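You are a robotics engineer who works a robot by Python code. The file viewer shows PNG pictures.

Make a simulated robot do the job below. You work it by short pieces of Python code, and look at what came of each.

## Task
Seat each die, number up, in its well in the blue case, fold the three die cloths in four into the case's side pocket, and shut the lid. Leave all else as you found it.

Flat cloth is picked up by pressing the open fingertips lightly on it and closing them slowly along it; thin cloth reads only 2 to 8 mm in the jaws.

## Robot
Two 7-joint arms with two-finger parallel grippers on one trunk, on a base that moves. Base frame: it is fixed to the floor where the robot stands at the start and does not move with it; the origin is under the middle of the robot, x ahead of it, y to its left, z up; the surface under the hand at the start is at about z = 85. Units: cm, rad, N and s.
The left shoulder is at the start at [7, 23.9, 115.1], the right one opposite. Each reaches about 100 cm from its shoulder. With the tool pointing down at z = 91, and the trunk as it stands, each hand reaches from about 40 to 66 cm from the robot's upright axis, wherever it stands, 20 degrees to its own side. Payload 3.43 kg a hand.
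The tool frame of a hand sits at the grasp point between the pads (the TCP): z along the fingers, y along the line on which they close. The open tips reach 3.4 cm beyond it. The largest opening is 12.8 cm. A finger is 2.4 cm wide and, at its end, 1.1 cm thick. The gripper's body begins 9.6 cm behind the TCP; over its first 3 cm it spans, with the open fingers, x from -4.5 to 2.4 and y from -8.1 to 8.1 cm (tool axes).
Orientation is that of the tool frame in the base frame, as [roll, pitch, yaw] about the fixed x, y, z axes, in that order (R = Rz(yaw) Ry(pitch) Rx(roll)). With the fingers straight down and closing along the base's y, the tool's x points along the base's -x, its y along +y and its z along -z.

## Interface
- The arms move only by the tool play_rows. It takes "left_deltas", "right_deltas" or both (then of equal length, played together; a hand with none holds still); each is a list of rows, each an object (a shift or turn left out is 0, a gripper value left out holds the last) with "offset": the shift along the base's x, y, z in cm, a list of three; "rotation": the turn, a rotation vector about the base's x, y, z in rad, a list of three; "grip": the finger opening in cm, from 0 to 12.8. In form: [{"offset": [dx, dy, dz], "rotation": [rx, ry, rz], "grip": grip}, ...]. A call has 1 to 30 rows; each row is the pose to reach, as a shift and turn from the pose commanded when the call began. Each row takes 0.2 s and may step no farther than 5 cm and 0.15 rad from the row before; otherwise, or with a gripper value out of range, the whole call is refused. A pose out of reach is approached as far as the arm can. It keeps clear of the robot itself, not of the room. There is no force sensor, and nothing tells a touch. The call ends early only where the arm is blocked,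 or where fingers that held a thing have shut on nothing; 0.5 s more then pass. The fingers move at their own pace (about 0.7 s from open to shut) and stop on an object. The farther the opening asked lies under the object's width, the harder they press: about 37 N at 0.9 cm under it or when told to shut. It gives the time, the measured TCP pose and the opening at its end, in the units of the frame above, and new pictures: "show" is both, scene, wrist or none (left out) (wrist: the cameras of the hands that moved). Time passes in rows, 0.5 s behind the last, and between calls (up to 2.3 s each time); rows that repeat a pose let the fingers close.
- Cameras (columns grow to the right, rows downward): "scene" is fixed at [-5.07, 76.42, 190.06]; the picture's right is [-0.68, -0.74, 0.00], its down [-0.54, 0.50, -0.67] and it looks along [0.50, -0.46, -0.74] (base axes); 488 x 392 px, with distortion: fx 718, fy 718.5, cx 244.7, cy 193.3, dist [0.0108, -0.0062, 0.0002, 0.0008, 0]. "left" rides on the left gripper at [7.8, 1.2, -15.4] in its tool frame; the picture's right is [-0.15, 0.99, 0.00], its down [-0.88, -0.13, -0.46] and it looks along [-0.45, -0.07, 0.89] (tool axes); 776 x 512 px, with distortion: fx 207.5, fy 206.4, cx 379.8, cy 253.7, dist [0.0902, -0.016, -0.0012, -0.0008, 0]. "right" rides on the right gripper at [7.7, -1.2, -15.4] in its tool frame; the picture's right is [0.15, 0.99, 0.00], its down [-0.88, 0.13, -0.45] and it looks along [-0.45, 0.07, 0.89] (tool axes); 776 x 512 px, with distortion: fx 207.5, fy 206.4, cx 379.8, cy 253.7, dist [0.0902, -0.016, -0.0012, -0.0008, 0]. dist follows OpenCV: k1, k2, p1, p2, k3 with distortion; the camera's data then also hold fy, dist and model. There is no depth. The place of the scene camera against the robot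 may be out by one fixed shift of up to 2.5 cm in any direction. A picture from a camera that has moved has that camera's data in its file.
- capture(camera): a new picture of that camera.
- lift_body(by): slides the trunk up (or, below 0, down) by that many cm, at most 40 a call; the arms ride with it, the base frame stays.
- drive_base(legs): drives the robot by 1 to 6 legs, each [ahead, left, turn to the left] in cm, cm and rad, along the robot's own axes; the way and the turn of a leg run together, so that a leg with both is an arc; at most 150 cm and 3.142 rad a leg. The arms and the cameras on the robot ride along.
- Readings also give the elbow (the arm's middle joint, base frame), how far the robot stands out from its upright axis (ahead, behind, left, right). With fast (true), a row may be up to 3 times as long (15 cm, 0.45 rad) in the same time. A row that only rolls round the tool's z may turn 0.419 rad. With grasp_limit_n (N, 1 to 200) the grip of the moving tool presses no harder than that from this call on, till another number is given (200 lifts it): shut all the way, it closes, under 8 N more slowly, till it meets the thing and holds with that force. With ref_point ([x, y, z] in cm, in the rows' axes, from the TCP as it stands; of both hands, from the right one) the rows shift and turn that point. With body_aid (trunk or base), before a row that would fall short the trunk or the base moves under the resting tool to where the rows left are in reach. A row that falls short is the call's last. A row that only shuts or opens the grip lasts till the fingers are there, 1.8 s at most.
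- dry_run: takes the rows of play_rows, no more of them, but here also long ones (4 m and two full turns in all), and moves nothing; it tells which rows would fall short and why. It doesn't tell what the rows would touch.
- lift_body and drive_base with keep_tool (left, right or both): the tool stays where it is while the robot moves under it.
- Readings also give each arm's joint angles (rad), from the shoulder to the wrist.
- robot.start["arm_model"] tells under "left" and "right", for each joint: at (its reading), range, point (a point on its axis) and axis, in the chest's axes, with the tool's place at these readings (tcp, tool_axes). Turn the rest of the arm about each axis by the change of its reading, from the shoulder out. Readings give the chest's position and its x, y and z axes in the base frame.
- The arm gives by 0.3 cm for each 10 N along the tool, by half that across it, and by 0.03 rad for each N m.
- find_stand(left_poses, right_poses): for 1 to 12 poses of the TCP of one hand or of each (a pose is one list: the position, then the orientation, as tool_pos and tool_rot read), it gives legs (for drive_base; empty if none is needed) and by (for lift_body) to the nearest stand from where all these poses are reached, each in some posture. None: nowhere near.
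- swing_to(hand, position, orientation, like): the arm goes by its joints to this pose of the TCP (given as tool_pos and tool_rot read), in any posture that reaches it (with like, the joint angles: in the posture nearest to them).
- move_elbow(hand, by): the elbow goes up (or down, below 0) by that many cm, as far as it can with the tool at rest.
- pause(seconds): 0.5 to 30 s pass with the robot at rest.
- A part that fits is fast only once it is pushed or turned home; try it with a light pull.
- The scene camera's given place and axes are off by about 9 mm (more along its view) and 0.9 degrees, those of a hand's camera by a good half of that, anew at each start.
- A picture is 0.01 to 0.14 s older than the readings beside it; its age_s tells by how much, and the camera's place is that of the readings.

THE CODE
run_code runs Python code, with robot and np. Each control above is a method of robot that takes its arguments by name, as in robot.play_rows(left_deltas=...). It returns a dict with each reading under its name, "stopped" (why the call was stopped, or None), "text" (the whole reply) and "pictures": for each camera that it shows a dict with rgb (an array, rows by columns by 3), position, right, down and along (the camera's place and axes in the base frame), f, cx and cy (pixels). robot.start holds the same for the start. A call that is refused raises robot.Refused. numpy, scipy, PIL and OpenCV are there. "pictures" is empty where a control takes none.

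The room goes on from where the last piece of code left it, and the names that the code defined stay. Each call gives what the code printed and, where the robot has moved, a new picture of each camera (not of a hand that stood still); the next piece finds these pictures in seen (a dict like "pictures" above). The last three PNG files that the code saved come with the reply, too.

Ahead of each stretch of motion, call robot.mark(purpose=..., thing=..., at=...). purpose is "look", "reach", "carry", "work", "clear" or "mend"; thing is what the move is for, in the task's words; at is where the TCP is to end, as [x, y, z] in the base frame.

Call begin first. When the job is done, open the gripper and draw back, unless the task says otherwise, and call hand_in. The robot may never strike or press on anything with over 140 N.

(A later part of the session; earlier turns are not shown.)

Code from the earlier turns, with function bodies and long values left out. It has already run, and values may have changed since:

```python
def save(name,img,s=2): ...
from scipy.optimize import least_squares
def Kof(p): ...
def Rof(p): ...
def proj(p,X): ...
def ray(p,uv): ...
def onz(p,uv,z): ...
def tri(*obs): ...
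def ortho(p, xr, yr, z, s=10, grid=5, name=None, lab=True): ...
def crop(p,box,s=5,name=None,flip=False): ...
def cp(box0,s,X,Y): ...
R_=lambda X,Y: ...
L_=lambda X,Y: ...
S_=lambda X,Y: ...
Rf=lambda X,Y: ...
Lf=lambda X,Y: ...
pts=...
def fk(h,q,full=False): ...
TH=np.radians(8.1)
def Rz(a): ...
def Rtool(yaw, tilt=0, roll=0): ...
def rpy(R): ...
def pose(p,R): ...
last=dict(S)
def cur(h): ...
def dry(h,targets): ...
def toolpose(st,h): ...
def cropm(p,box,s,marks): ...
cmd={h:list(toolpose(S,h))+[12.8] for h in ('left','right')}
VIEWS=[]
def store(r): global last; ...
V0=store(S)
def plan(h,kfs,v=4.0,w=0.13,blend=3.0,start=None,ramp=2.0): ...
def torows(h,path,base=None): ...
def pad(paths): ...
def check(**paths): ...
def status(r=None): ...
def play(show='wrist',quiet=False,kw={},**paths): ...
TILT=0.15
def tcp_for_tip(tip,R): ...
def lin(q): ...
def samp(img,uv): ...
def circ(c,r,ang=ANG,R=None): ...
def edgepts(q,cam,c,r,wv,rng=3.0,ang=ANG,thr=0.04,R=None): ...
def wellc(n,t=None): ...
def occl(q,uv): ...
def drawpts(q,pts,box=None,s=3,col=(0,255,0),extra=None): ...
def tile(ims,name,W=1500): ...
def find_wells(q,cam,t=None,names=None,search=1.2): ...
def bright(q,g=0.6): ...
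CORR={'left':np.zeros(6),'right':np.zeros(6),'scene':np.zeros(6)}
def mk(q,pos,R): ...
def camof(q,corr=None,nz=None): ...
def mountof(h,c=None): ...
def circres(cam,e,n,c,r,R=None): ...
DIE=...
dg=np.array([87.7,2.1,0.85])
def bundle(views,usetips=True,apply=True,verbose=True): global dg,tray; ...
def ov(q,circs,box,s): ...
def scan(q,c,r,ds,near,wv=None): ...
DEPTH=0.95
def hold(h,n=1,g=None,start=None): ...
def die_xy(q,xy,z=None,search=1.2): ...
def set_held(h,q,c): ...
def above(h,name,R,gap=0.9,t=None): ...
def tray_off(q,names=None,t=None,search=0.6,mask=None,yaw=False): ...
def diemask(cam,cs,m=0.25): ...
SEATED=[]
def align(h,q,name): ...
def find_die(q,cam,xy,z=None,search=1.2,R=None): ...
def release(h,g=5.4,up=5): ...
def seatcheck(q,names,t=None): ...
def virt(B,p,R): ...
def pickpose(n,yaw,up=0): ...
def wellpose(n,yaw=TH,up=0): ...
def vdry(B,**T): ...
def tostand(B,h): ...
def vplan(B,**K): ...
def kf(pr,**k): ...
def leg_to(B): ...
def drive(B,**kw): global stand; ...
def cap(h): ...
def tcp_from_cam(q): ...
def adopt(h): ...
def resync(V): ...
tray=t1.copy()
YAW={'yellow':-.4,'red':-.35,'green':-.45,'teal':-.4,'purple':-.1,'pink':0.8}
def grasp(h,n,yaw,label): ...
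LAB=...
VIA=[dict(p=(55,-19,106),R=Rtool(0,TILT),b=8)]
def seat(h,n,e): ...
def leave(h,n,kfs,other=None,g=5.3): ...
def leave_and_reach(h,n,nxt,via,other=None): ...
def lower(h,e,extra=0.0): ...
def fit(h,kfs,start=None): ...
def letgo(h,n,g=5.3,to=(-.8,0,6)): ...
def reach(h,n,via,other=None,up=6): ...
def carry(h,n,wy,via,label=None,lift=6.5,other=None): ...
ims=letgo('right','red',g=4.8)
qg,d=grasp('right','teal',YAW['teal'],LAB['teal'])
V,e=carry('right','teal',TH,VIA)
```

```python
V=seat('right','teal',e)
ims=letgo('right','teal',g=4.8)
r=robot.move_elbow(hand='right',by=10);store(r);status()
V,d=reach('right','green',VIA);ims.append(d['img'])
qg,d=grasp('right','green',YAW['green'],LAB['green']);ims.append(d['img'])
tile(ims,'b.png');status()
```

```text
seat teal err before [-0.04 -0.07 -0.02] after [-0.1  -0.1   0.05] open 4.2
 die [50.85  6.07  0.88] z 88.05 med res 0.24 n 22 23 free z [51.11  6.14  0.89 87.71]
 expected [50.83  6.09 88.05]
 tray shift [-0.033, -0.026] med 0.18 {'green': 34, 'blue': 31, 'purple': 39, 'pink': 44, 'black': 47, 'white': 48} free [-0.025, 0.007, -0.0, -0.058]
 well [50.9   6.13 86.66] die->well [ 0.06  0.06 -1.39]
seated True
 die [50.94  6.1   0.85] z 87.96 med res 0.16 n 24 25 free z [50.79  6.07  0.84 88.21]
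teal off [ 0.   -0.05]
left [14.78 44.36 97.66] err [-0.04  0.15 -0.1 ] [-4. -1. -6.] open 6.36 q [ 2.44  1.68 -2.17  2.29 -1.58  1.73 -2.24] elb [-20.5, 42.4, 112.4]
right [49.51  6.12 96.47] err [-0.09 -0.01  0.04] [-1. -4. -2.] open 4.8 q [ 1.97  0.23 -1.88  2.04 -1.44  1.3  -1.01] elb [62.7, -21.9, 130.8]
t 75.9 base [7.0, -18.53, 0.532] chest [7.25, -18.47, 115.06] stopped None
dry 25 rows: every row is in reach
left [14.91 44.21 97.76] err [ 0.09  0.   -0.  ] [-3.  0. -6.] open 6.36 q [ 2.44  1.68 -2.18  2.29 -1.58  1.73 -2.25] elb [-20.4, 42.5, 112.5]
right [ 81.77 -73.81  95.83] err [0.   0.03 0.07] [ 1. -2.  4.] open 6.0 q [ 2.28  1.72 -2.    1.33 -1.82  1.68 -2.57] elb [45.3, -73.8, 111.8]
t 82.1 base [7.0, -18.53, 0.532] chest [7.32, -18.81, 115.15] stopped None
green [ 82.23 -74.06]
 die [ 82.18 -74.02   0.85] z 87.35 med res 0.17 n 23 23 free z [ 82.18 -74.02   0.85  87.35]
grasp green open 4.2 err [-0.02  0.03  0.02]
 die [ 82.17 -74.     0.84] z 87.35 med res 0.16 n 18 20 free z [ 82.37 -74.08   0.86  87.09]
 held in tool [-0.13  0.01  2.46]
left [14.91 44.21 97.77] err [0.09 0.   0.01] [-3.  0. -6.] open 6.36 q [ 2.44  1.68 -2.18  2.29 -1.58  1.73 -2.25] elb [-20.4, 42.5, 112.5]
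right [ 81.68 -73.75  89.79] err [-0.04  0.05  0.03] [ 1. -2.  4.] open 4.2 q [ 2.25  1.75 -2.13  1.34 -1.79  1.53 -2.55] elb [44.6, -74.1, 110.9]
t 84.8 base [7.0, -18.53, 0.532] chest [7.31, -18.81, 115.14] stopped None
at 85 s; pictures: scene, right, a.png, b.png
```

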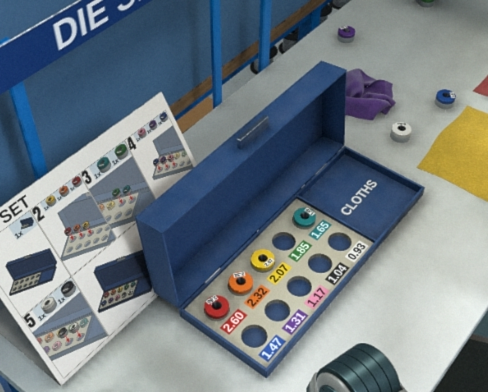

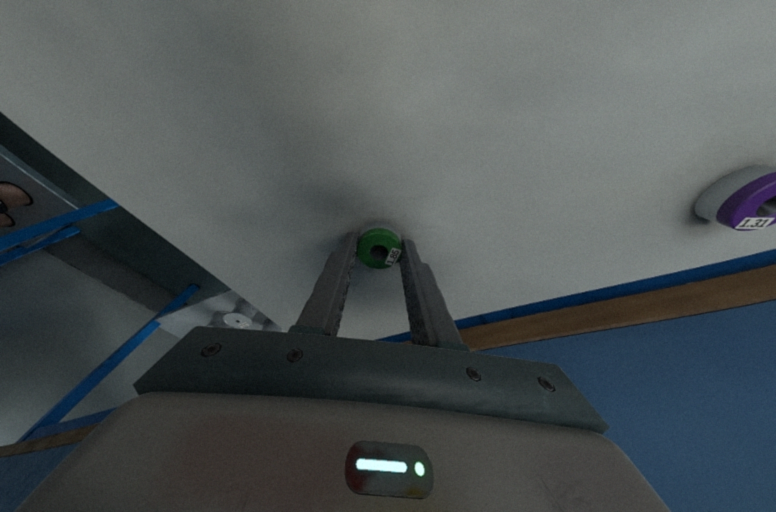

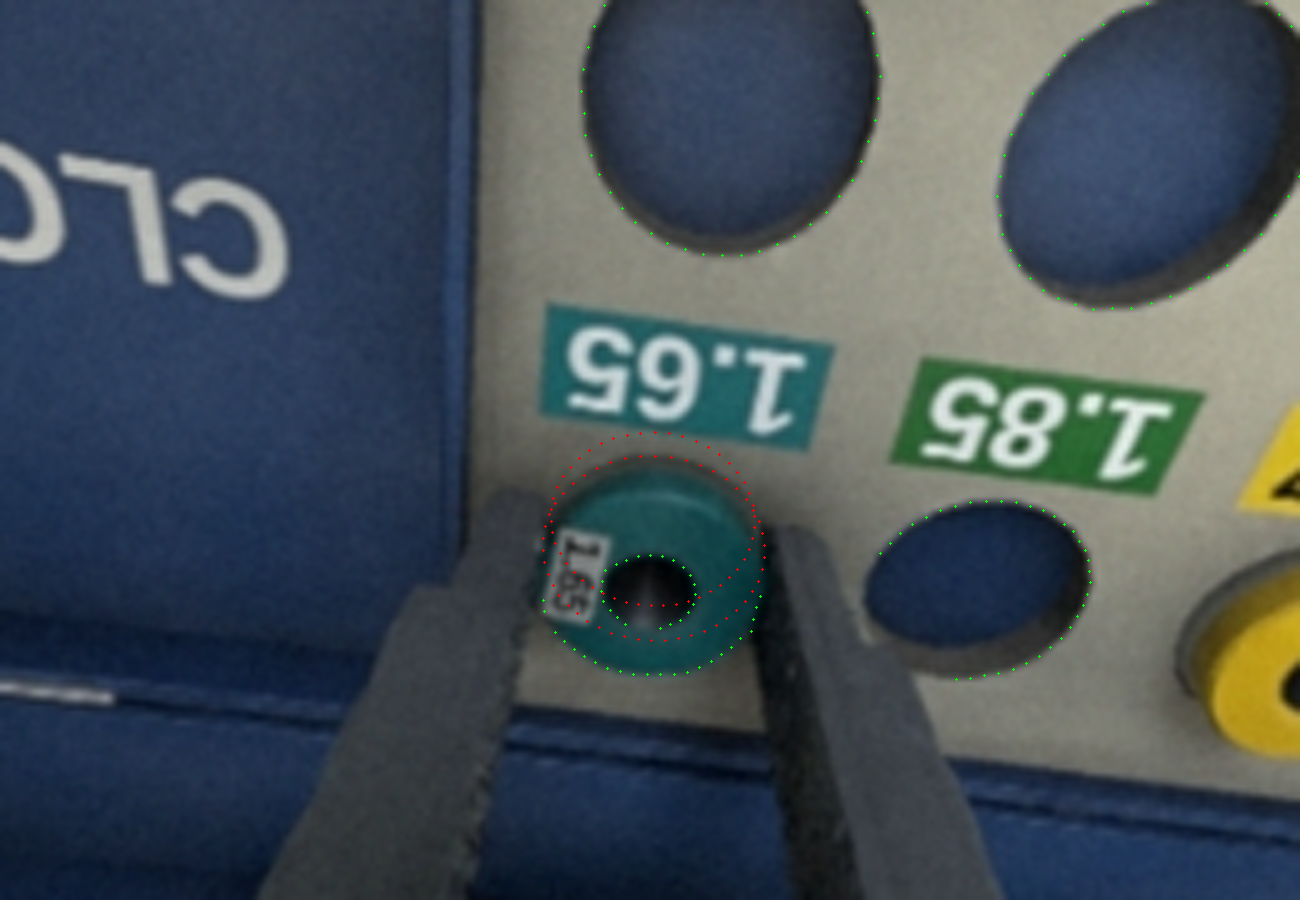

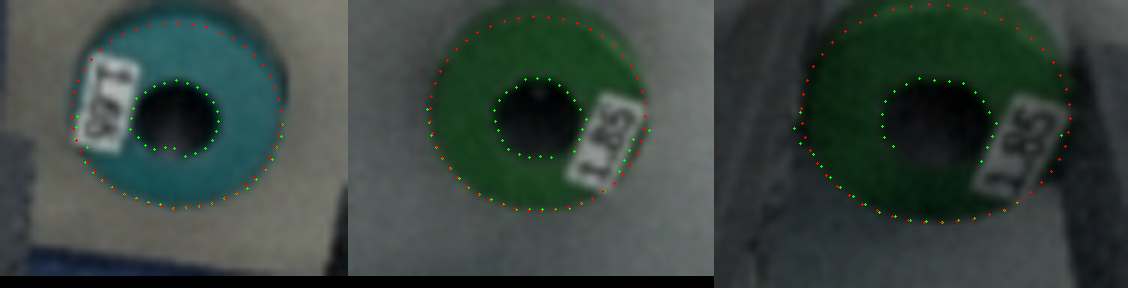

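```python
V,e=carry('right','green',TH,VIA)
assert last['right_elbow'][2]>117
V=seat('right','green',e)
ims=letgo('right','green');tile(ims,'b.png');status()
TL={}
def pickpose(n,yaw,up=0): 
    R=Rtool(yaw,TL.get(n,TILT));return tcp_for_tip(np.r_[DIE[n],dg[0]-DEPTH+up],R),R
def wellpose(n,yaw=TH,up=0):
    R=Rtool(yaw,TL.get(n,TILT));return tcp_for_tip(wellc(n)+[0,0,1.3-DEPTH+up],R),R
for tl in (0,-0.1,-0.15):
  for n,y in (('blue',0),('white',0.2)):
    TL[n]=tl
    pl=plan('right',[kf(pickpose(n,y,7)),kf(pickpose(n,y)),kf(pickpose(n,y,7)),dict(p=(52,-17,99),R=Rtool(.2,tl),b=8),kf(wellpose(n,.3,up=7)),kf(wellpose(n,.3))])
    print(tl,n,end=' ');check(right=pl)
```

```text
dry 30 rows: every row is in reach
left [14.84 44.35 97.68] err [ 0.02  0.14 -0.08] [-3.  0. -6.] open 6.36 q [ 2.44  1.68 -2.17  2.29 -1.57  1.73 -2.24] elb [-20.5, 42.4, 112.4]
right [49.43 12.55 92.42] err [-0.08  0.04  0.05] [-1.  2. -2.] open 4.2 q [ 1.9   0.09 -1.92  1.85 -1.47  1.25 -1.05] elb [61.1, -16.0, 127.9]
t 92.0 base [7.0, -18.53, 0.532] chest [7.32, -18.44, 115.03] stopped None
open 4.2
 die [49.96 12.54  0.86] z 89.97 med res 0.24 n 22 17 free z [50.21 12.6   0.88 89.63]
 expected [49.9  12.52 89.97]
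 tray shift [0.001, -0.004] med 0.12 {'green': 17, 'blue': 48, 'purple': 48, 'pink': 48, 'black': 48, 'white': 48} free [0.001, -0.002, -0.001, -0.011]
 well [50.   12.58 86.66] die->well [ 0.04  0.04 -3.31]
seat green err before [-0.13 -0.05  0.03] after [-0.05 -0.09  0.11] open 4.2
 die [50.06 12.53  0.86] z 88.07 med res 0.26 n 22 21 free z [50.4  12.61  0.89 87.61]
 expected [50.01 12.51 88.07]
 tray shift [-0.003, 0.007] med 0.15 {'blue': 48, 'purple': 48, 'pink': 48, 'black': 48, 'white': 48} free [-0.002, 0.012, -0.001, -0.018]
 well [49.99 12.59 86.66] die->well [-0.07  0.06 -1.41]
seated True
 die [50.13 12.5   0.85] z 87.96 med res 0.12 n 21 25 free z [50.24 12.52  0.86 87.79]
green off [ 0.14 -0.09]
left [14.81 44.36 97.67] err [-0.01  0.15 -0.09] [-4. -1. -6.] open 6.36 q [ 2.44  1.68 -2.18  2.29 -1.58  1.73 -2.24] elb [-20.5, 42.4, 112.5]
right [48.66 12.54 96.42] err [-0.09 -0.01  0.03] [-2. -0. -2.] open 5.3 q [ 1.96  0.1  -1.88  1.85 -1.4   1.29 -1.07] elb [60.4, -16.6, 130.4]
t 95.2 base [7.0, -18.53, 0.532] chest [7.27, -18.45, 115.11] stopped None
0 blue dry 40 rows: right hand would fall short: row 7, 8, 9, 10, 11, 12, 13, 14, 15, 16, 17 (row 7: joint 4 at its end (1 is at the shoulder); short by 0.9 cm and 0.0 rad; another posture of the arm reaches the last pose; with body_aid the robot looks for a place from which the rows are in reach)
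0 white dry 25 rows: right hand would fall short: row 11, 12, 13, 14 (row 11: joint 4 at its end (1 is at the shoulder); short by 3.0 cm and 0.0 rad; another posture of the arm reaches the last pose; with body_aid the robot looks for a place from which the rows are in reach)
-0.1 blue dry 40 rows: right hand would fall short: row 8, 9, 10, 11, 12, 13 (row 8: joint 4 at its end (1 is at the shoulder); short by 1.1 cm and 0.0 rad; another posture of the arm reaches the last pose; with body_aid the robot looks for a place from which the rows are in reach)
-0.1 white dry 25 rows: every row is in reach
-0.15 blue dry 40 rows: right hand would fall short: row 9 (row 9: joint 4 at its end (1 is at the shoulder); short by 4.9 cm and 0.017 rad; another posture of the arm reaches the last pose; with body_aid the robot looks for a place from which the rows are in reach)
-0.15 white dry 25 rows: every row is in reach
at 95 s; pictures: scene, right, a.png, b.png
```

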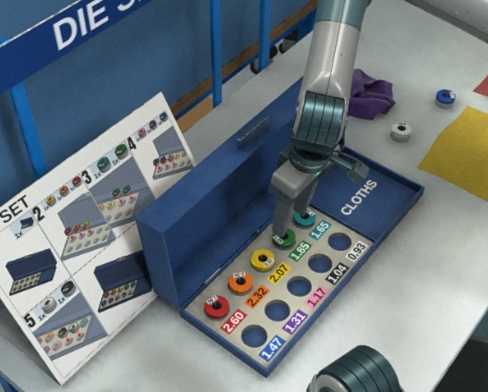

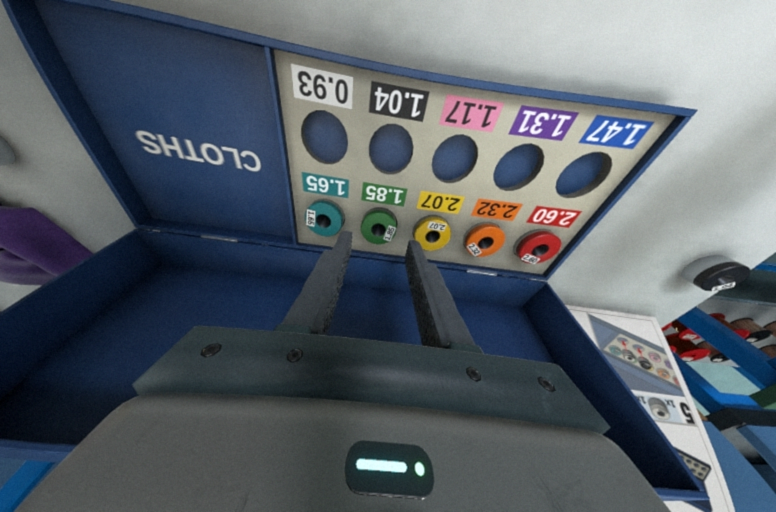

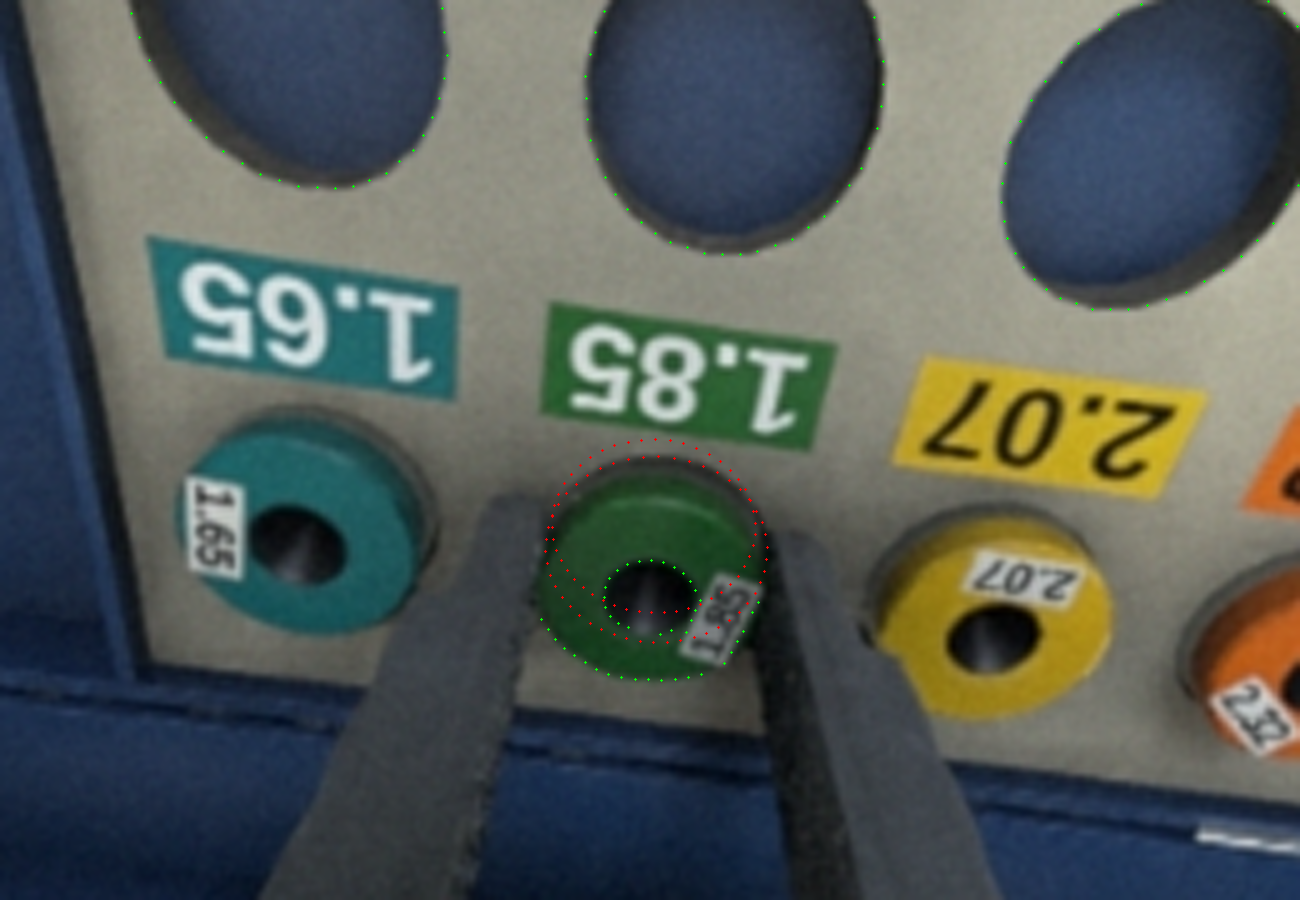

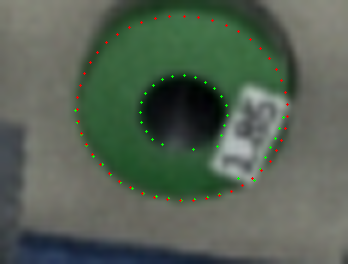

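```python
TL['blue']=-0.15;TL['white']=-0.15
V,d=reach('right','purple',VIA);ims=[d['img']]
qg,d=grasp('right','purple',YAW['purple'],LAB['purple']);ims.append(d['img'])
tile(ims,'b.png')
V,e=carry('right','purple',0.2,VIA)
```

```text
dry 21 rows: every row is in reach
left [14.88 44.24 97.75] err [ 0.06  0.03 -0.01] [-3.  0. -6.] open 6.36 q [ 2.44  1.68 -2.18  2.29 -1.58  1.73 -2.25] elb [-20.5, 42.4, 112.5]
right [ 85.82 -46.24  95.76] err [-0.03 -0.15 -0.  ] [ 1. -2.  3.] open 6.19 q [ 2.06  1.38 -2.05  1.62 -1.6   1.47 -2.29] elb [55.2, -66.6, 119.0]
t 100.0 base [7.0, -18.53, 0.532] chest [7.34, -18.74, 115.14] stopped None
purple [ 86.36 -46.14]
 die [ 86.11 -46.3    0.85] z 87.35 med res 0.12 n 23 24 free z [ 86.13 -46.3    0.86  87.31]
grasp purple open 4.2 err [-0.06 -0.15 -0.02]
 die [ 86.09 -46.48   0.86] z 87.35 med res 0.28 n 24 22 free z [ 86.33 -46.47   0.88  87.03]
 held in tool [-0.15 -0.18  2.46]
dry 28 rows: every row is in reach
left [14.84 44.36 97.68] err [ 0.02  0.15 -0.08] [-3.  0. -6.] open 6.36 q [ 2.44  1.68 -2.17  2.3  -1.58  1.73 -2.24] elb [-20.4, 42.5, 112.5]
right [39.44 24.31 92.41] err [-0.04 -0.04  0.04] [-1. -4. -2.] open 4.2 q [ 1.88 -0.25 -1.87  1.53 -1.39  1.29 -1.09] elb [52.2, -4.5, 126.5]
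t 109.4 base [7.0, -18.53, 0.532] chest [7.26, -18.37, 115.08] stopped None
open 4.2
 die [39.95 24.31  0.86] z 90.00 med res 0.20 n 24 22 free z [40.09 24.35  0.88 89.81]
 expected [39.96 24.29 90.  ]
 tray shift [0.008, -0.013] med 0.08 {'blue': 34, 'purple': 17, 'pink': 48, 'black': 48, 'white': 48} free [0.014, -0.017, -0.001, -0.002]
 well [40.02 24.26 86.66] die->well [ 0.07 -0.04 -3.34]
at 109 s; pictures: scene, right, b.png, a.png
```

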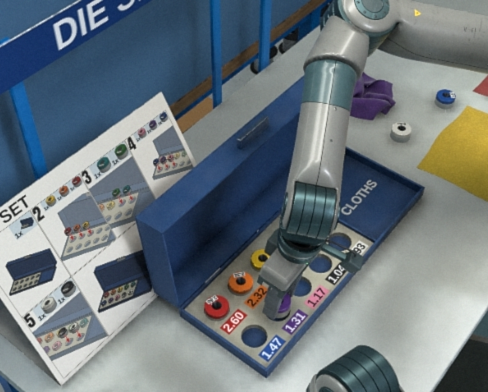

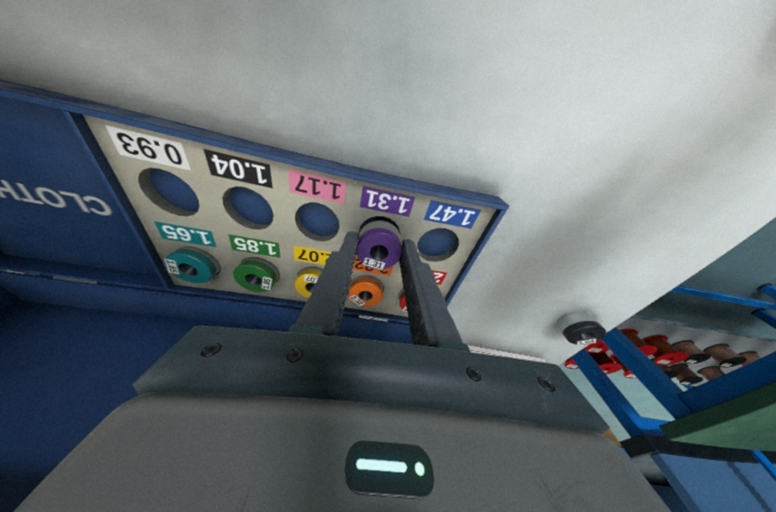

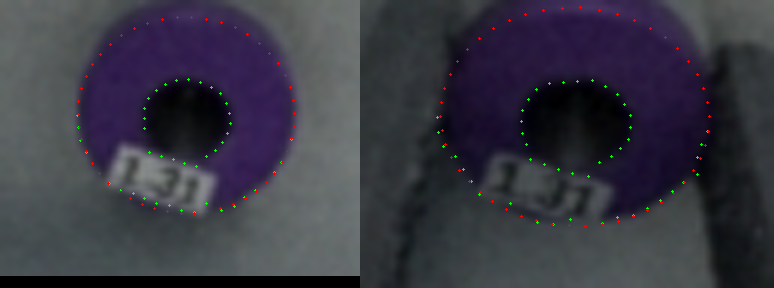

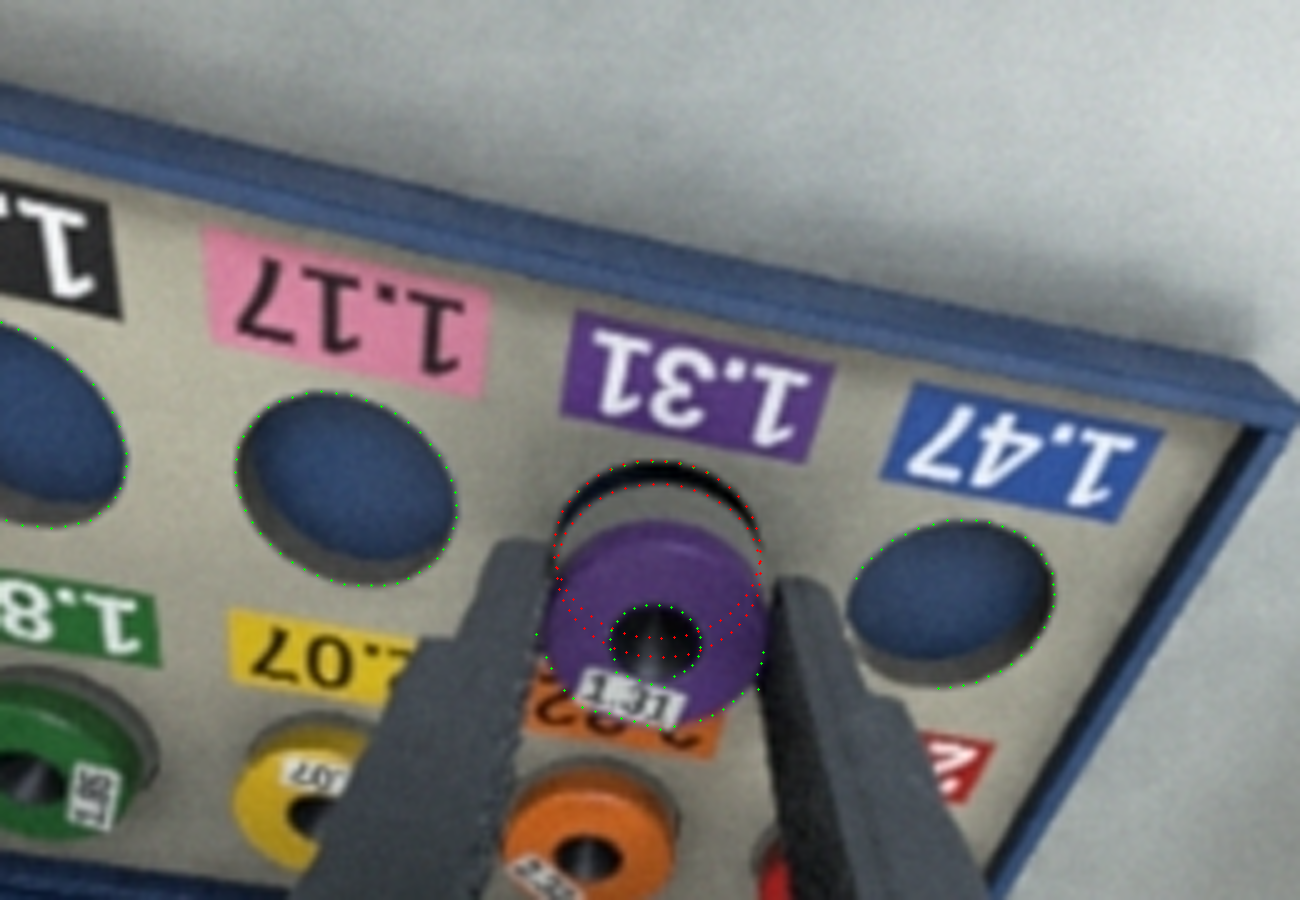

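```python
V=seat('right','purple',e)
ims=letgo('right','purple');tile(ims,'b.png')
TH=float(tray[3])
def toT(X): return (np.asarray(X,float)@Rz(TH))
def frT(X): return (np.asarray(X,float)@Rz(TH).T)
cR,cL=camof(V0['right']),camof(V0['left'])
CP={}
for k,o in pts.items():
    if k in('pocketfloorFR',): continue
    X,er=tri((cR,o[0][1]),(cL,o[1][1]));CP[k]=X;print(k,X,'T',toT(X),er)
# scene camera correction
obs=[(CP[k],o[2][1]) for k,o in pts.items() if len(o)>2 and k in CP]
obs+=[(np.r_[DIE['purple'],dg[0]],cp((0,0),3,1039,92)),(np.r_[DIE['teal'],dg[0]],cp((0,0),3,1377,88))]
obs+=[(wellc(n),cp((0,0),3,*u)) for n,u in dict(red=(650,930),orange=(721,857),yellow=(787,789),blue=(762,1009),purple=(832,930),pink=(898,858)).items()]
f=lambda x:np.r_[np.concatenate([proj(camof(V0['scene'],x),X)-u for X,u in obs]),x[:3]/2,x[3:]/.03]
s=least_squares(f,np.zeros(6),loss='soft_l1');CORR['scene']=s.x;print(s.x,np.round(s.fun,1))
```

```text
seat purple err before [-0.08 -0.14  0.02] after [-0.12 -0.08  0.09] open 4.2
 die [39.99 24.32  0.86] z 88.05 med res 0.18 n 24 21 free z [40.14 24.36  0.87 87.84]
 expected [40.   24.3  88.05]
 tray shift [-0.005, 0.021] med 0.08 {'blue': 31, 'pink': 40, 'black': 48, 'white': 48} free [0.005, 0.014, -0.001, -0.01]
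 well [40.01 24.3  86.66] die->well [ 0.02 -0.02 -1.38]
seated True
 die [40.05 24.3   0.86] z 87.96 med res 0.07 n 23 22 free z [40.   24.29  0.85 88.05]
purple off [0.04 0.03]
FR [ 40.11 -17.13  87.49] T [ 37.22 -22.74  87.49] [array([-0. ,  0.2]), array([-0.1, -0.2])]
FL [32.61 34.16 87.34] T [37.19 29.1  87.34] [array([-0.2,  0.2]), array([-0. , -0.2])]
BR [ 58.8  -14.46  87.53] T [ 56.09 -22.79  87.53] [array([-0. ,  0.2]), array([-0.1, -0.3])]
BL [51.33 36.84 87.74] T [56.11 29.05 87.74] [array([ 0.1, -0.2]), array([0. , 0.3])]
lidrimR [ 60.91 -14.22 106.26] T [ 58.22 -22.86 106.26] [array([-0. ,  0.2]), array([ 0.1, -0.3])]
lidtopR [ 66.61 -13.41 105.69] T [ 63.97 -22.88 105.69] [array([-0.,  0.]), array([ 0., -0.])]
w093 [42.7   5.   86.63] T [42.97 -1.22 86.63] [array([-0.,  0.]), array([-0., -0.])]
w147 [38.95 30.77 86.66] T [42.98 24.83 86.66] [array([ 0., -0.]), array([0. , 0.1])]
w165 [50.8   6.16 86.56] T [51.16 -1.23 86.56] [array([-0.,  0.]), array([-0., -0.])]
w260 [47.1  31.97 86.68] T [51.21 24.84 86.68] [array([ 0., -0.]), array([0., 0.])]
ycorner [ 45.81 -23.05  84.83] T [ 42.01 -29.41  84.83] [array([-0.,  0.]), array([-0., -0.])]
white [ 54.11 -27.79  87.35] T [ 49.53 -35.31  87.35] [array([-0. ,  0.2]), array([-0.1, -0.2])]
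orange [ 34.47 -18.97  87.42] T [ 31.37 -23.75  87.42] [array([-0. ,  0.2]), array([-0.2, -0.2])]
blue [ 54.15 -44.06  87.28] T [ 47.23 -51.41  87.28] [array([ 0. , -0.4]), array([0.1, 0.3])]
black [44.76 55.96 86.87] T [52.37 48.92 86.87] [array([ 0.1, -0.1]), array([-0. ,  0.1])]
red [ 90.74 -65.21  87.37] T [ 80.38 -77.62  87.37] [array([ 0.3, -0.7]), array([-0.3,  0.7])]
yellow [ 90.6  -75.37  87.36] T [ 78.78 -87.66  87.36] [array([ 0.4, -0.6]), array([-0.3,  0.6])]
CLOTHS_O [48.22 -6.8  84.95] T [ 46.74 -13.69  84.95] [array([ 0.1, -0.3]), array([0.1, 0.3])]
[ 0.33 -0.62 -1.24 -0.   -0.02 -0.  ] [ 0.3 -0.3  0.1  0.1  0.   0.1 -0.4 -0.5  0.3  0.3  0.4  0.5 -0.6  1.   0.2 -0.   0.  -0.3 -0.6  0.4  0.2 -0.7  0.1 -0.2  0.2 -0.  -0.1  0.  -0.2  0.1  0.1
 -0.2  0.1 -0.4 -0.1  0.3 -0.2  0.1  0.2 -0.3 -0.6 -0.1 -0.5 -0.1]
at 113 s; pictures: scene, right, a.png, b.png
```

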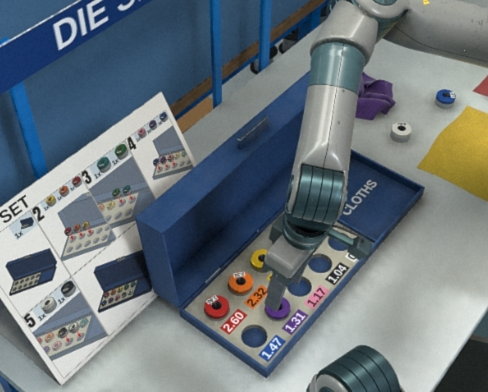

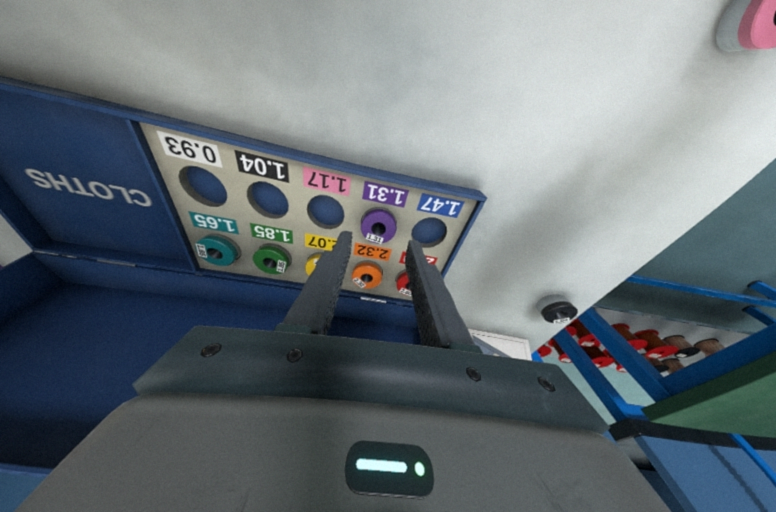

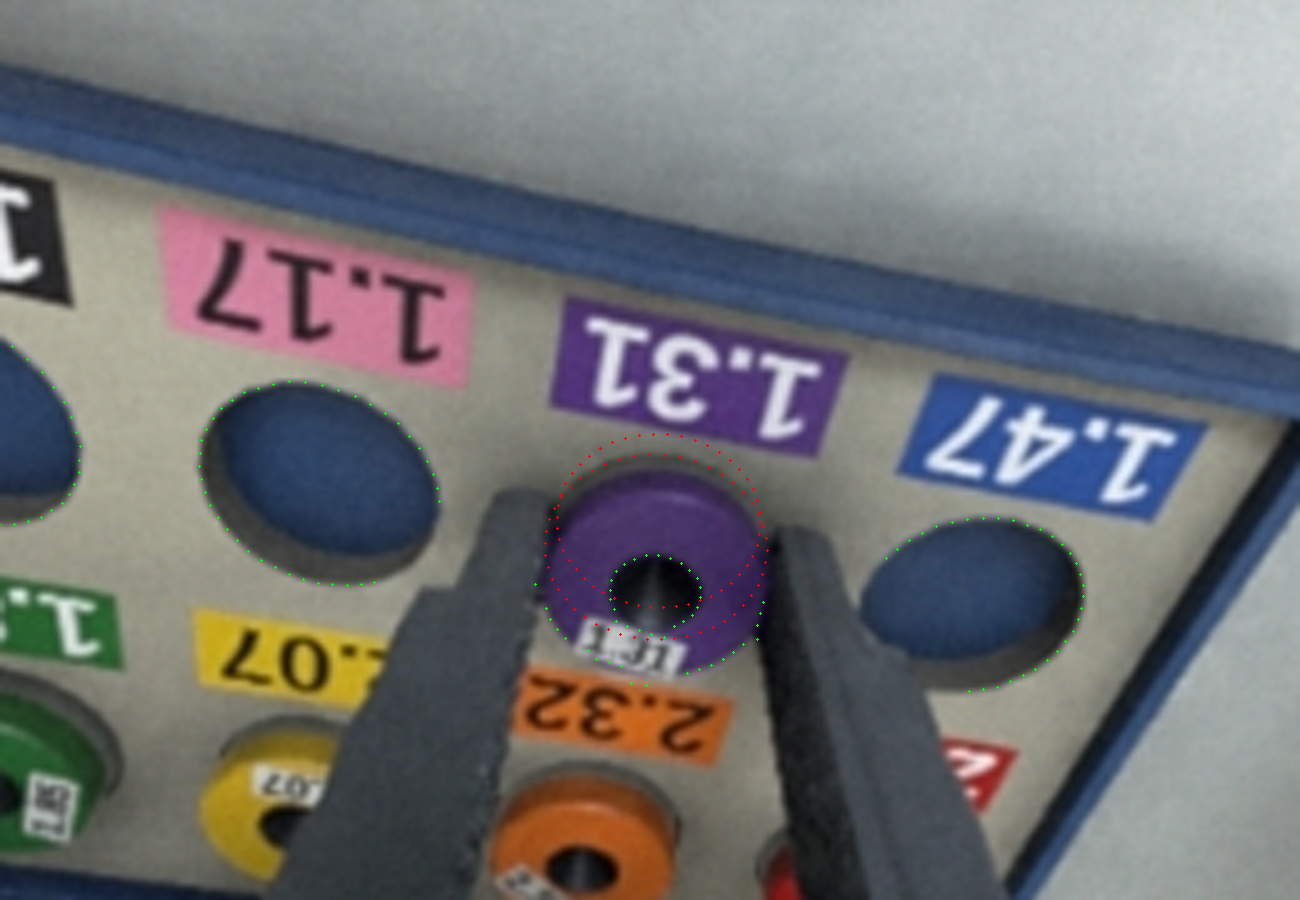

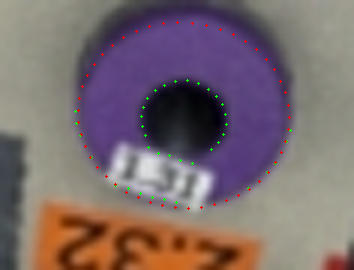

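```python
HINGE=np.array([56.1,87.55]);LIDA=np.arctan2(106.26-87.55,58.22-56.1)
def boxpts(x,y,z,st=1.2):
    g=np.meshgrid(*[np.linspace(a,b,max(2,int((b-a)/st)+1)) for a,b in (x,y,z)])
    return np.stack([a.ravel() for a in g],1)
def handpts(g):
    P=[boxpts((-5.2,3.0),(-8.3,8.3),(-16.5,-12.6),2),boxpts((-4.5,2.4),(-8.1,8.1),(-12.6,-9.6),1.5),boxpts((-4.8,4.8),(-4.8,4.8),(-28,-16.5),2.4),boxpts((4,11),(-3.5,3.5),(-20,-14),2)]
    for s in(-1,1):
        P.append(boxpts((-1.2,1.2),sorted((s*g/2,s*(g/2+1.1))),(-1,3.4)));P.append(boxpts((-1.2,1.2),sorted((s*g/2,s*(g/2+1.8))),(-9.6,-1)))
    return np.concatenate(P)
def lid_dist(X,ang=None):
    a=LIDA if ang is None else ang
    T=toT(X);d=np.stack([T[:,0]-HINGE[0],T[:,2]-HINGE[1]],1)
    l=d@[np.cos(a),np.sin(a)];m=d@[np.sin(a),-np.cos(a)]
    e=np.stack([np.maximum(np.maximum(-l,l-18.9),0),np.maximum(np.maximum(-m,m-5.8),0),np.maximum(np.maximum(-22.9-T[:,1],T[:,1]-29.1),0)],1)
    return np.linalg.norm(e,axis=1)
def lidclear(pl):
    return min(lid_dist(handpts(g)@R.T+p).min() for p,R,g in pl)
def carry(h,n,wy,via,label=None,lift=6.5,other=None):
    Rw=Rtool(wy,TL.get(n,TILT));pa=above(h,n,Rw);p0=cmd[h][0]
    pl=fit(h,[dict(p=p0+[0,0,lift],v=3)]+via+[dict(p=pa+[-1,0,4],R=Rw),dict(p=pa,v=2)])
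    P={h:pl};P.update(other or {})
    print('lid clearance',lidclear(pl));assert lidclear(pl)>1.5
    assert check(**P)
    robot.mark(purpose='carry',thing=LAB[n],at=list(map(float,pa-[0,0,2])))
    V=play(**P);print('open',last[h+'_opening'])
    return V,align(h,V[h],n)
YAW['blue']=-0.2;YAW['white']=0.3
for x,z in ((52,101),(53,103),(52,104)):
    VB=[dict(p=(x,-19,z),R=Rtool(.2,-.15),b=8),dict(p=(55,-37,z-1),R=Rtool(0,-.15),b=6)]
    pl=fit('right',VB+[kf(pickpose('blue',YAW['blue'],6),g=6.2)])
    p2=plan('right',[kf(pickpose('blue',YAW['blue'])),kf(pickpose('blue',YAW['blue'],6.5))]+VB[::-1]+[kf(wellpose('blue',.2,6)),kf(wellpose('blue',.2))],start=pl[-1])
    print(x,z,lidclear(pl),lidclear(p2));check(right=pl+p2)
```

```text
52 101 4.930021584812476 4.941519631215996
dry 45 rows: every row is in reach
53 103 5.9590965869600385 5.338705611509604
dry 47 rows: every row is in reach
52 104 7.146847816286673 6.269262647659132
dry 47 rows: every row is in reach
at 113 s; pictures: scene
```

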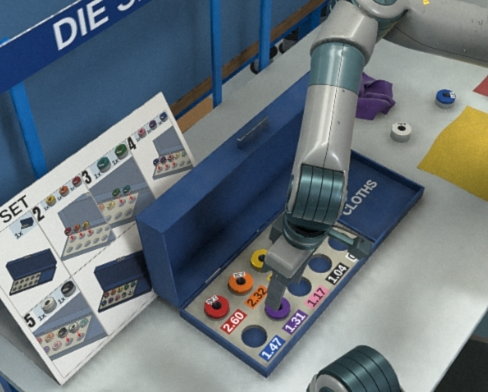

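```python
VB=[dict(p=(52,-19,101),R=Rtool(.2,-.15),b=8),dict(p=(55,-37,100),R=Rtool(0,-.15),b=6)]
V,d=reach('right','blue',VB);ims=[d['img']];Vblue=V
qg,d=grasp('right','blue',YAW['blue'],LAB['blue']);ims.append(d['img']);status()
tile(ims,'b.png')
V,e=carry('right','blue',0.2,VB[::-1])
```

```text
dry 20 rows: every row is in reach
left [14.88 44.27 97.73] err [ 0.06  0.06 -0.03] [-3.  0. -6.] open 6.36 q [ 2.44  1.68 -2.18  2.29 -1.58  1.72 -2.25] elb [-20.5, 42.4, 112.6]
right [ 54.72 -44.04  95.75] err [-0.    0.   -0.01] [-3.  1. -0.] open 6.1 q [ 2.15  1.76 -1.93  2.42 -1.33  1.81 -1.68] elb [43.8, -74.5, 111.7]
t 117.8 base [7.0, -18.53, 0.532] chest [7.27, -18.75, 115.29] stopped None
blue [ 54.22 -43.94]
 die [ 54.22 -43.94   0.85] z 87.35 med res 0.14 n 24 25 free z [ 54.09 -43.94   0.84  87.78]
grasp blue open 4.2 err [-0.11 -0.07  0.01]
 die [ 54.15 -44.04   0.86] z 87.35 med res 0.20 n 23 25 free z [ 54.12 -44.04   0.86  87.43]
 held in tool [ 0.19 -0.11  2.47]
left [14.88 44.26 97.74] err [ 0.06  0.05 -0.02] [-3.  0. -6.] open 6.36 q [ 2.44  1.68 -2.18  2.29 -1.58  1.72 -2.25] elb [-20.5, 42.4, 112.6]
right [ 54.62 -44.06  89.74] err [-0.1  -0.02 -0.02] [ 1. -2.  1.] open 4.2 q [ 2.03  1.78 -2.04  2.43 -1.5   1.65 -1.73] elb [42.7, -75.0, 111.4]
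t 120.2 base [7.0, -18.53, 0.532] chest [7.27, -18.77, 115.29] stopped None
lid clearance 4.962914855493955
dry 26 rows: every row is in reach
left [14.83 44.36 97.67] err [ 0.01  0.15 -0.09] [-3.  0. -6.] open 6.36 q [ 2.39  1.67 -2.13  2.3  -1.57  1.72 -2.24] elb [-20.5, 42.41, 112.8]
right [39.55 30.92 92.33] err [-0.05 -0.01 -0.04] [ 0. -3. -1.] open 4.2 q [ 1.75 -0.34 -1.82  1.07 -1.12  1.36 -1.48] elb [50.2, -1.5, 121.3]
t 126.5 base [7.0, -18.53, 0.532] chest [7.27, -18.34, 115.09] stopped None
open 4.2
 die [39.06 30.69  0.86] z 89.94 med res 0.21 n 24 22 free z [39.08 30.7   0.87 89.87]
 expected [39.06 30.7  89.94]
 tray shift [-0.053, -0.019] med 0.08 {'pink': 48, 'black': 48, 'white': 48} free [-0.048, -0.018, -0.001, 0.004]
 well [39.02 30.69 86.66] die->well [-0.03 -0.   -3.28]
at 127 s; pictures: scene, right, b.png, a.png
```

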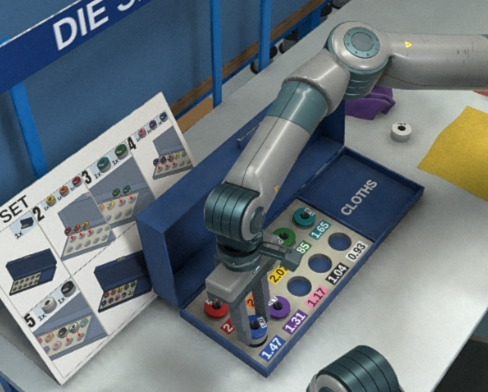

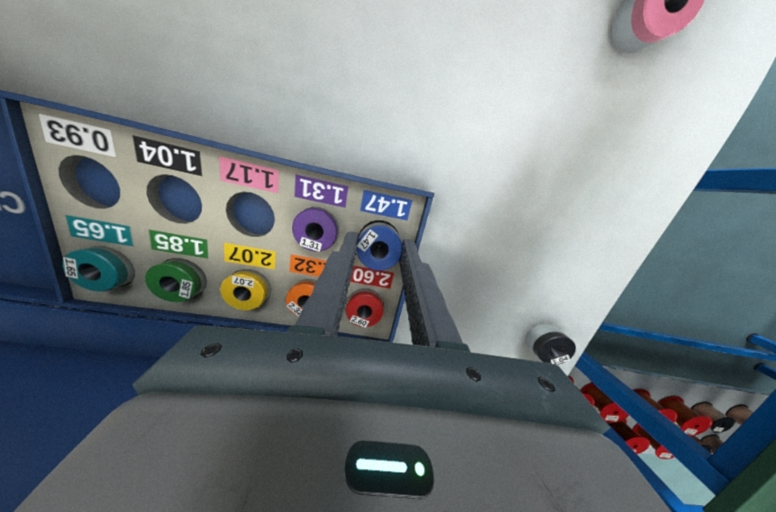

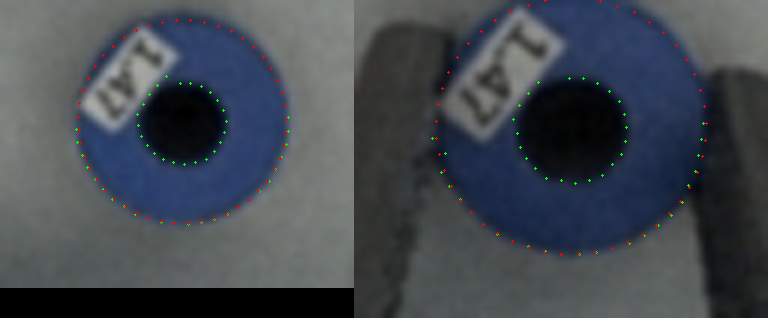

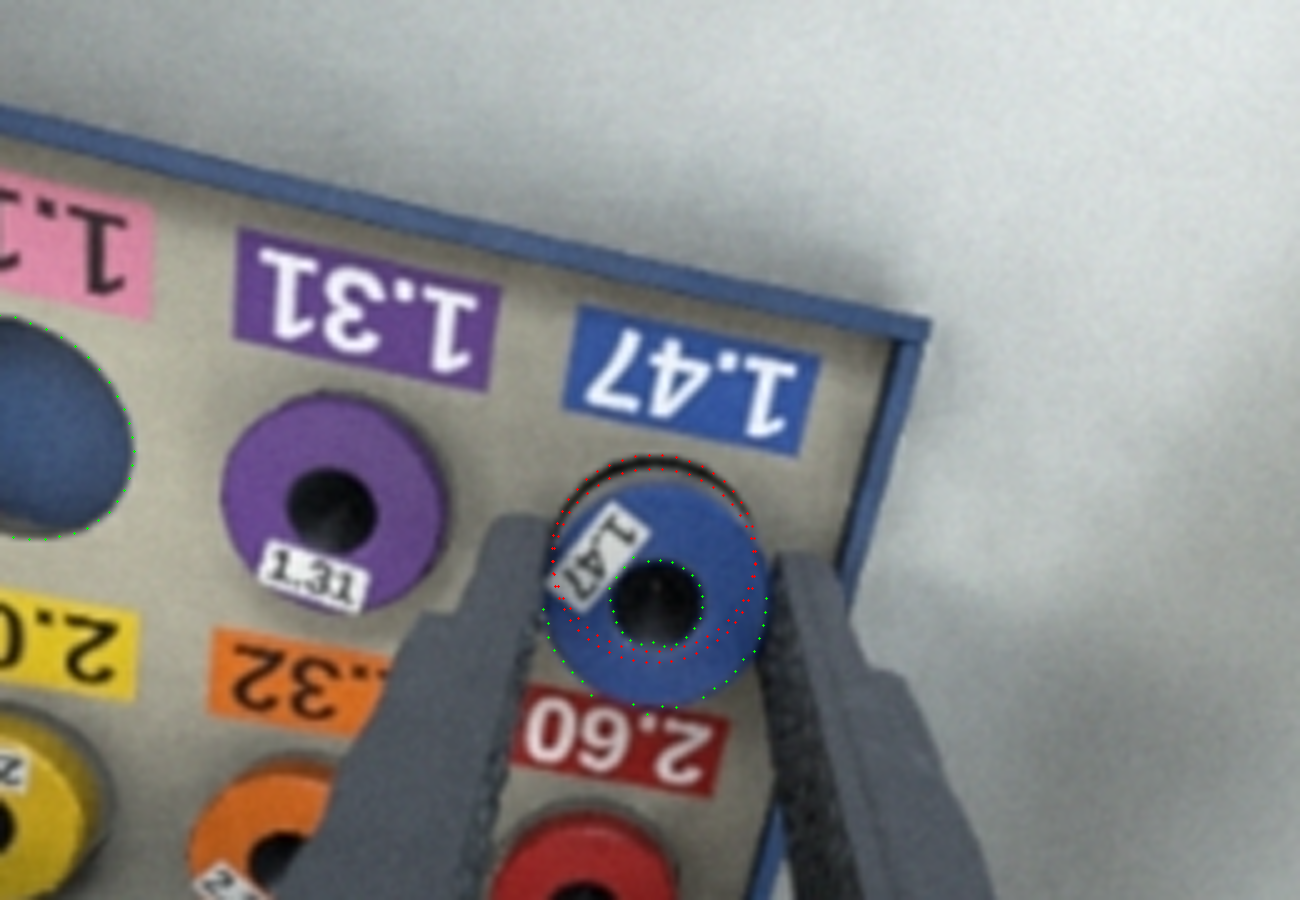

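```python
V=seat('right','blue',e)
ims=letgo('right','blue',g=4.8)
YAW['white']=0.15
VW=[dict(p=(50,-12,99),R=Rtool(.2,-.15),b=8)]
pl=fit('right',VW+[kf(pickpose('white',YAW['white'],6),g=6.2)]);p2=plan('right',[kf(pickpose('white',YAW['white']))],start=pl[-1])
print(lidclear(pl),lidclear(p2));assert min(lidclear(pl),lidclear(p2))>2.5
V,d=reach('right','white',VW);ims.append(d['img']);Vwhite=V
qg,d=grasp('left','pink',YAW['pink'],LAB['pink']);ims.append(d['img'])
tile(ims,'b.png')
V,e=carry('left','pink',0.25,[],lift=6)
```

```text
seat blue err before [-0.09 -0.11 -0.02] after [-0.07 -0.12  0.06] open 4.2
 die [39.05 30.68  0.86] z 88.06 med res 0.24 n 24 24 free z [39.05 30.68  0.86 88.08]
 expected [39.05 30.69 88.06]
 tray shift [-0.052, -0.029] med 0.10 {'pink': 48, 'black': 48, 'white': 48} free [-0.057, -0.004, -0.001, 0.031]
 well [39.02 30.68 86.66] die->well [-0.03  0.   -1.4 ]
seated True
 die [39.1  30.72  0.85] z 87.96 med res 0.19 n 24 26 free z [38.93 30.66  0.84 88.52]
blue off [0.03 0.01]
2.6006535611736066 4.02728231295313
dry 18 rows: every row is in reach
left [14.86 44.3  97.71] err [ 0.04  0.09 -0.05] [-3.  0. -6.] open 6.36 q [ 2.39  1.68 -2.13  2.29 -1.58  1.72 -2.25] elb [-20.5, 42.4, 112.7]
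right [ 54.58 -27.61  95.78] err [-0.04  0.04  0.02] [-2.  2. -0.] open 6.12 q [ 2.02  1.2  -1.96  2.42 -1.29  1.48 -1.59] elb [59.6, -60.9, 122.0]
t 134.5 base [7.0, -18.53, 0.532] chest [7.31, -18.67, 115.08] stopped None
white [ 54.12 -27.72]
 die [ 54.07 -27.78   0.84] z 87.35 med res 0.11 n 24 26 free z [ 54.13 -27.76   0.84  87.13]
grasp pink open 4.22 err [-0.07  0.1  -0.03]
 die [15.11 44.7   0.87] z 87.35 med res 0.13 n 24 23 free z [15.21 44.79  0.88 87.16]
 held in tool [-0.16  0.13  2.46]
lid clearance 11.295801743849232
dry 15 rows: every row is in reach
left [40.59 17.65 92.41] err [0.12 0.06 0.04] [-6.  1.  4.] open 4.22 q [ 1.94  0.65 -1.99  2.32 -1.64  1.2  -1.77] elb [18.3, 42.9, 126.7]
right [ 54.63 -27.69  95.74] err [ 0.01 -0.04 -0.02] [-0.  4.  1.] open 6.12 q [ 2.02  1.2  -1.96  2.43 -1.29  1.48 -1.59] elb [59.5, -60.9, 122.0]
t 141.6 base [7.0, -18.53, 0.532] chest [7.5, -18.7, 115.05] stopped None
open 4.22
 die [41.03 17.78  0.88] z 90.02 med res 0.14 n 24 23 free z [41.11 17.79  0.88 89.89]
 expected [41.02 17.78 90.02]
 tray shift [-0.058, 0.122] med 0.08 {'pink': 18, 'black': 38, 'white': 48} free [-0.067, 0.13, -0.0, 0.022]
 well [40.89 17.96 86.66] die->well [-0.13  0.19 -3.36]
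at 142 s; pictures: scene, right, left, b.png, a.png
```

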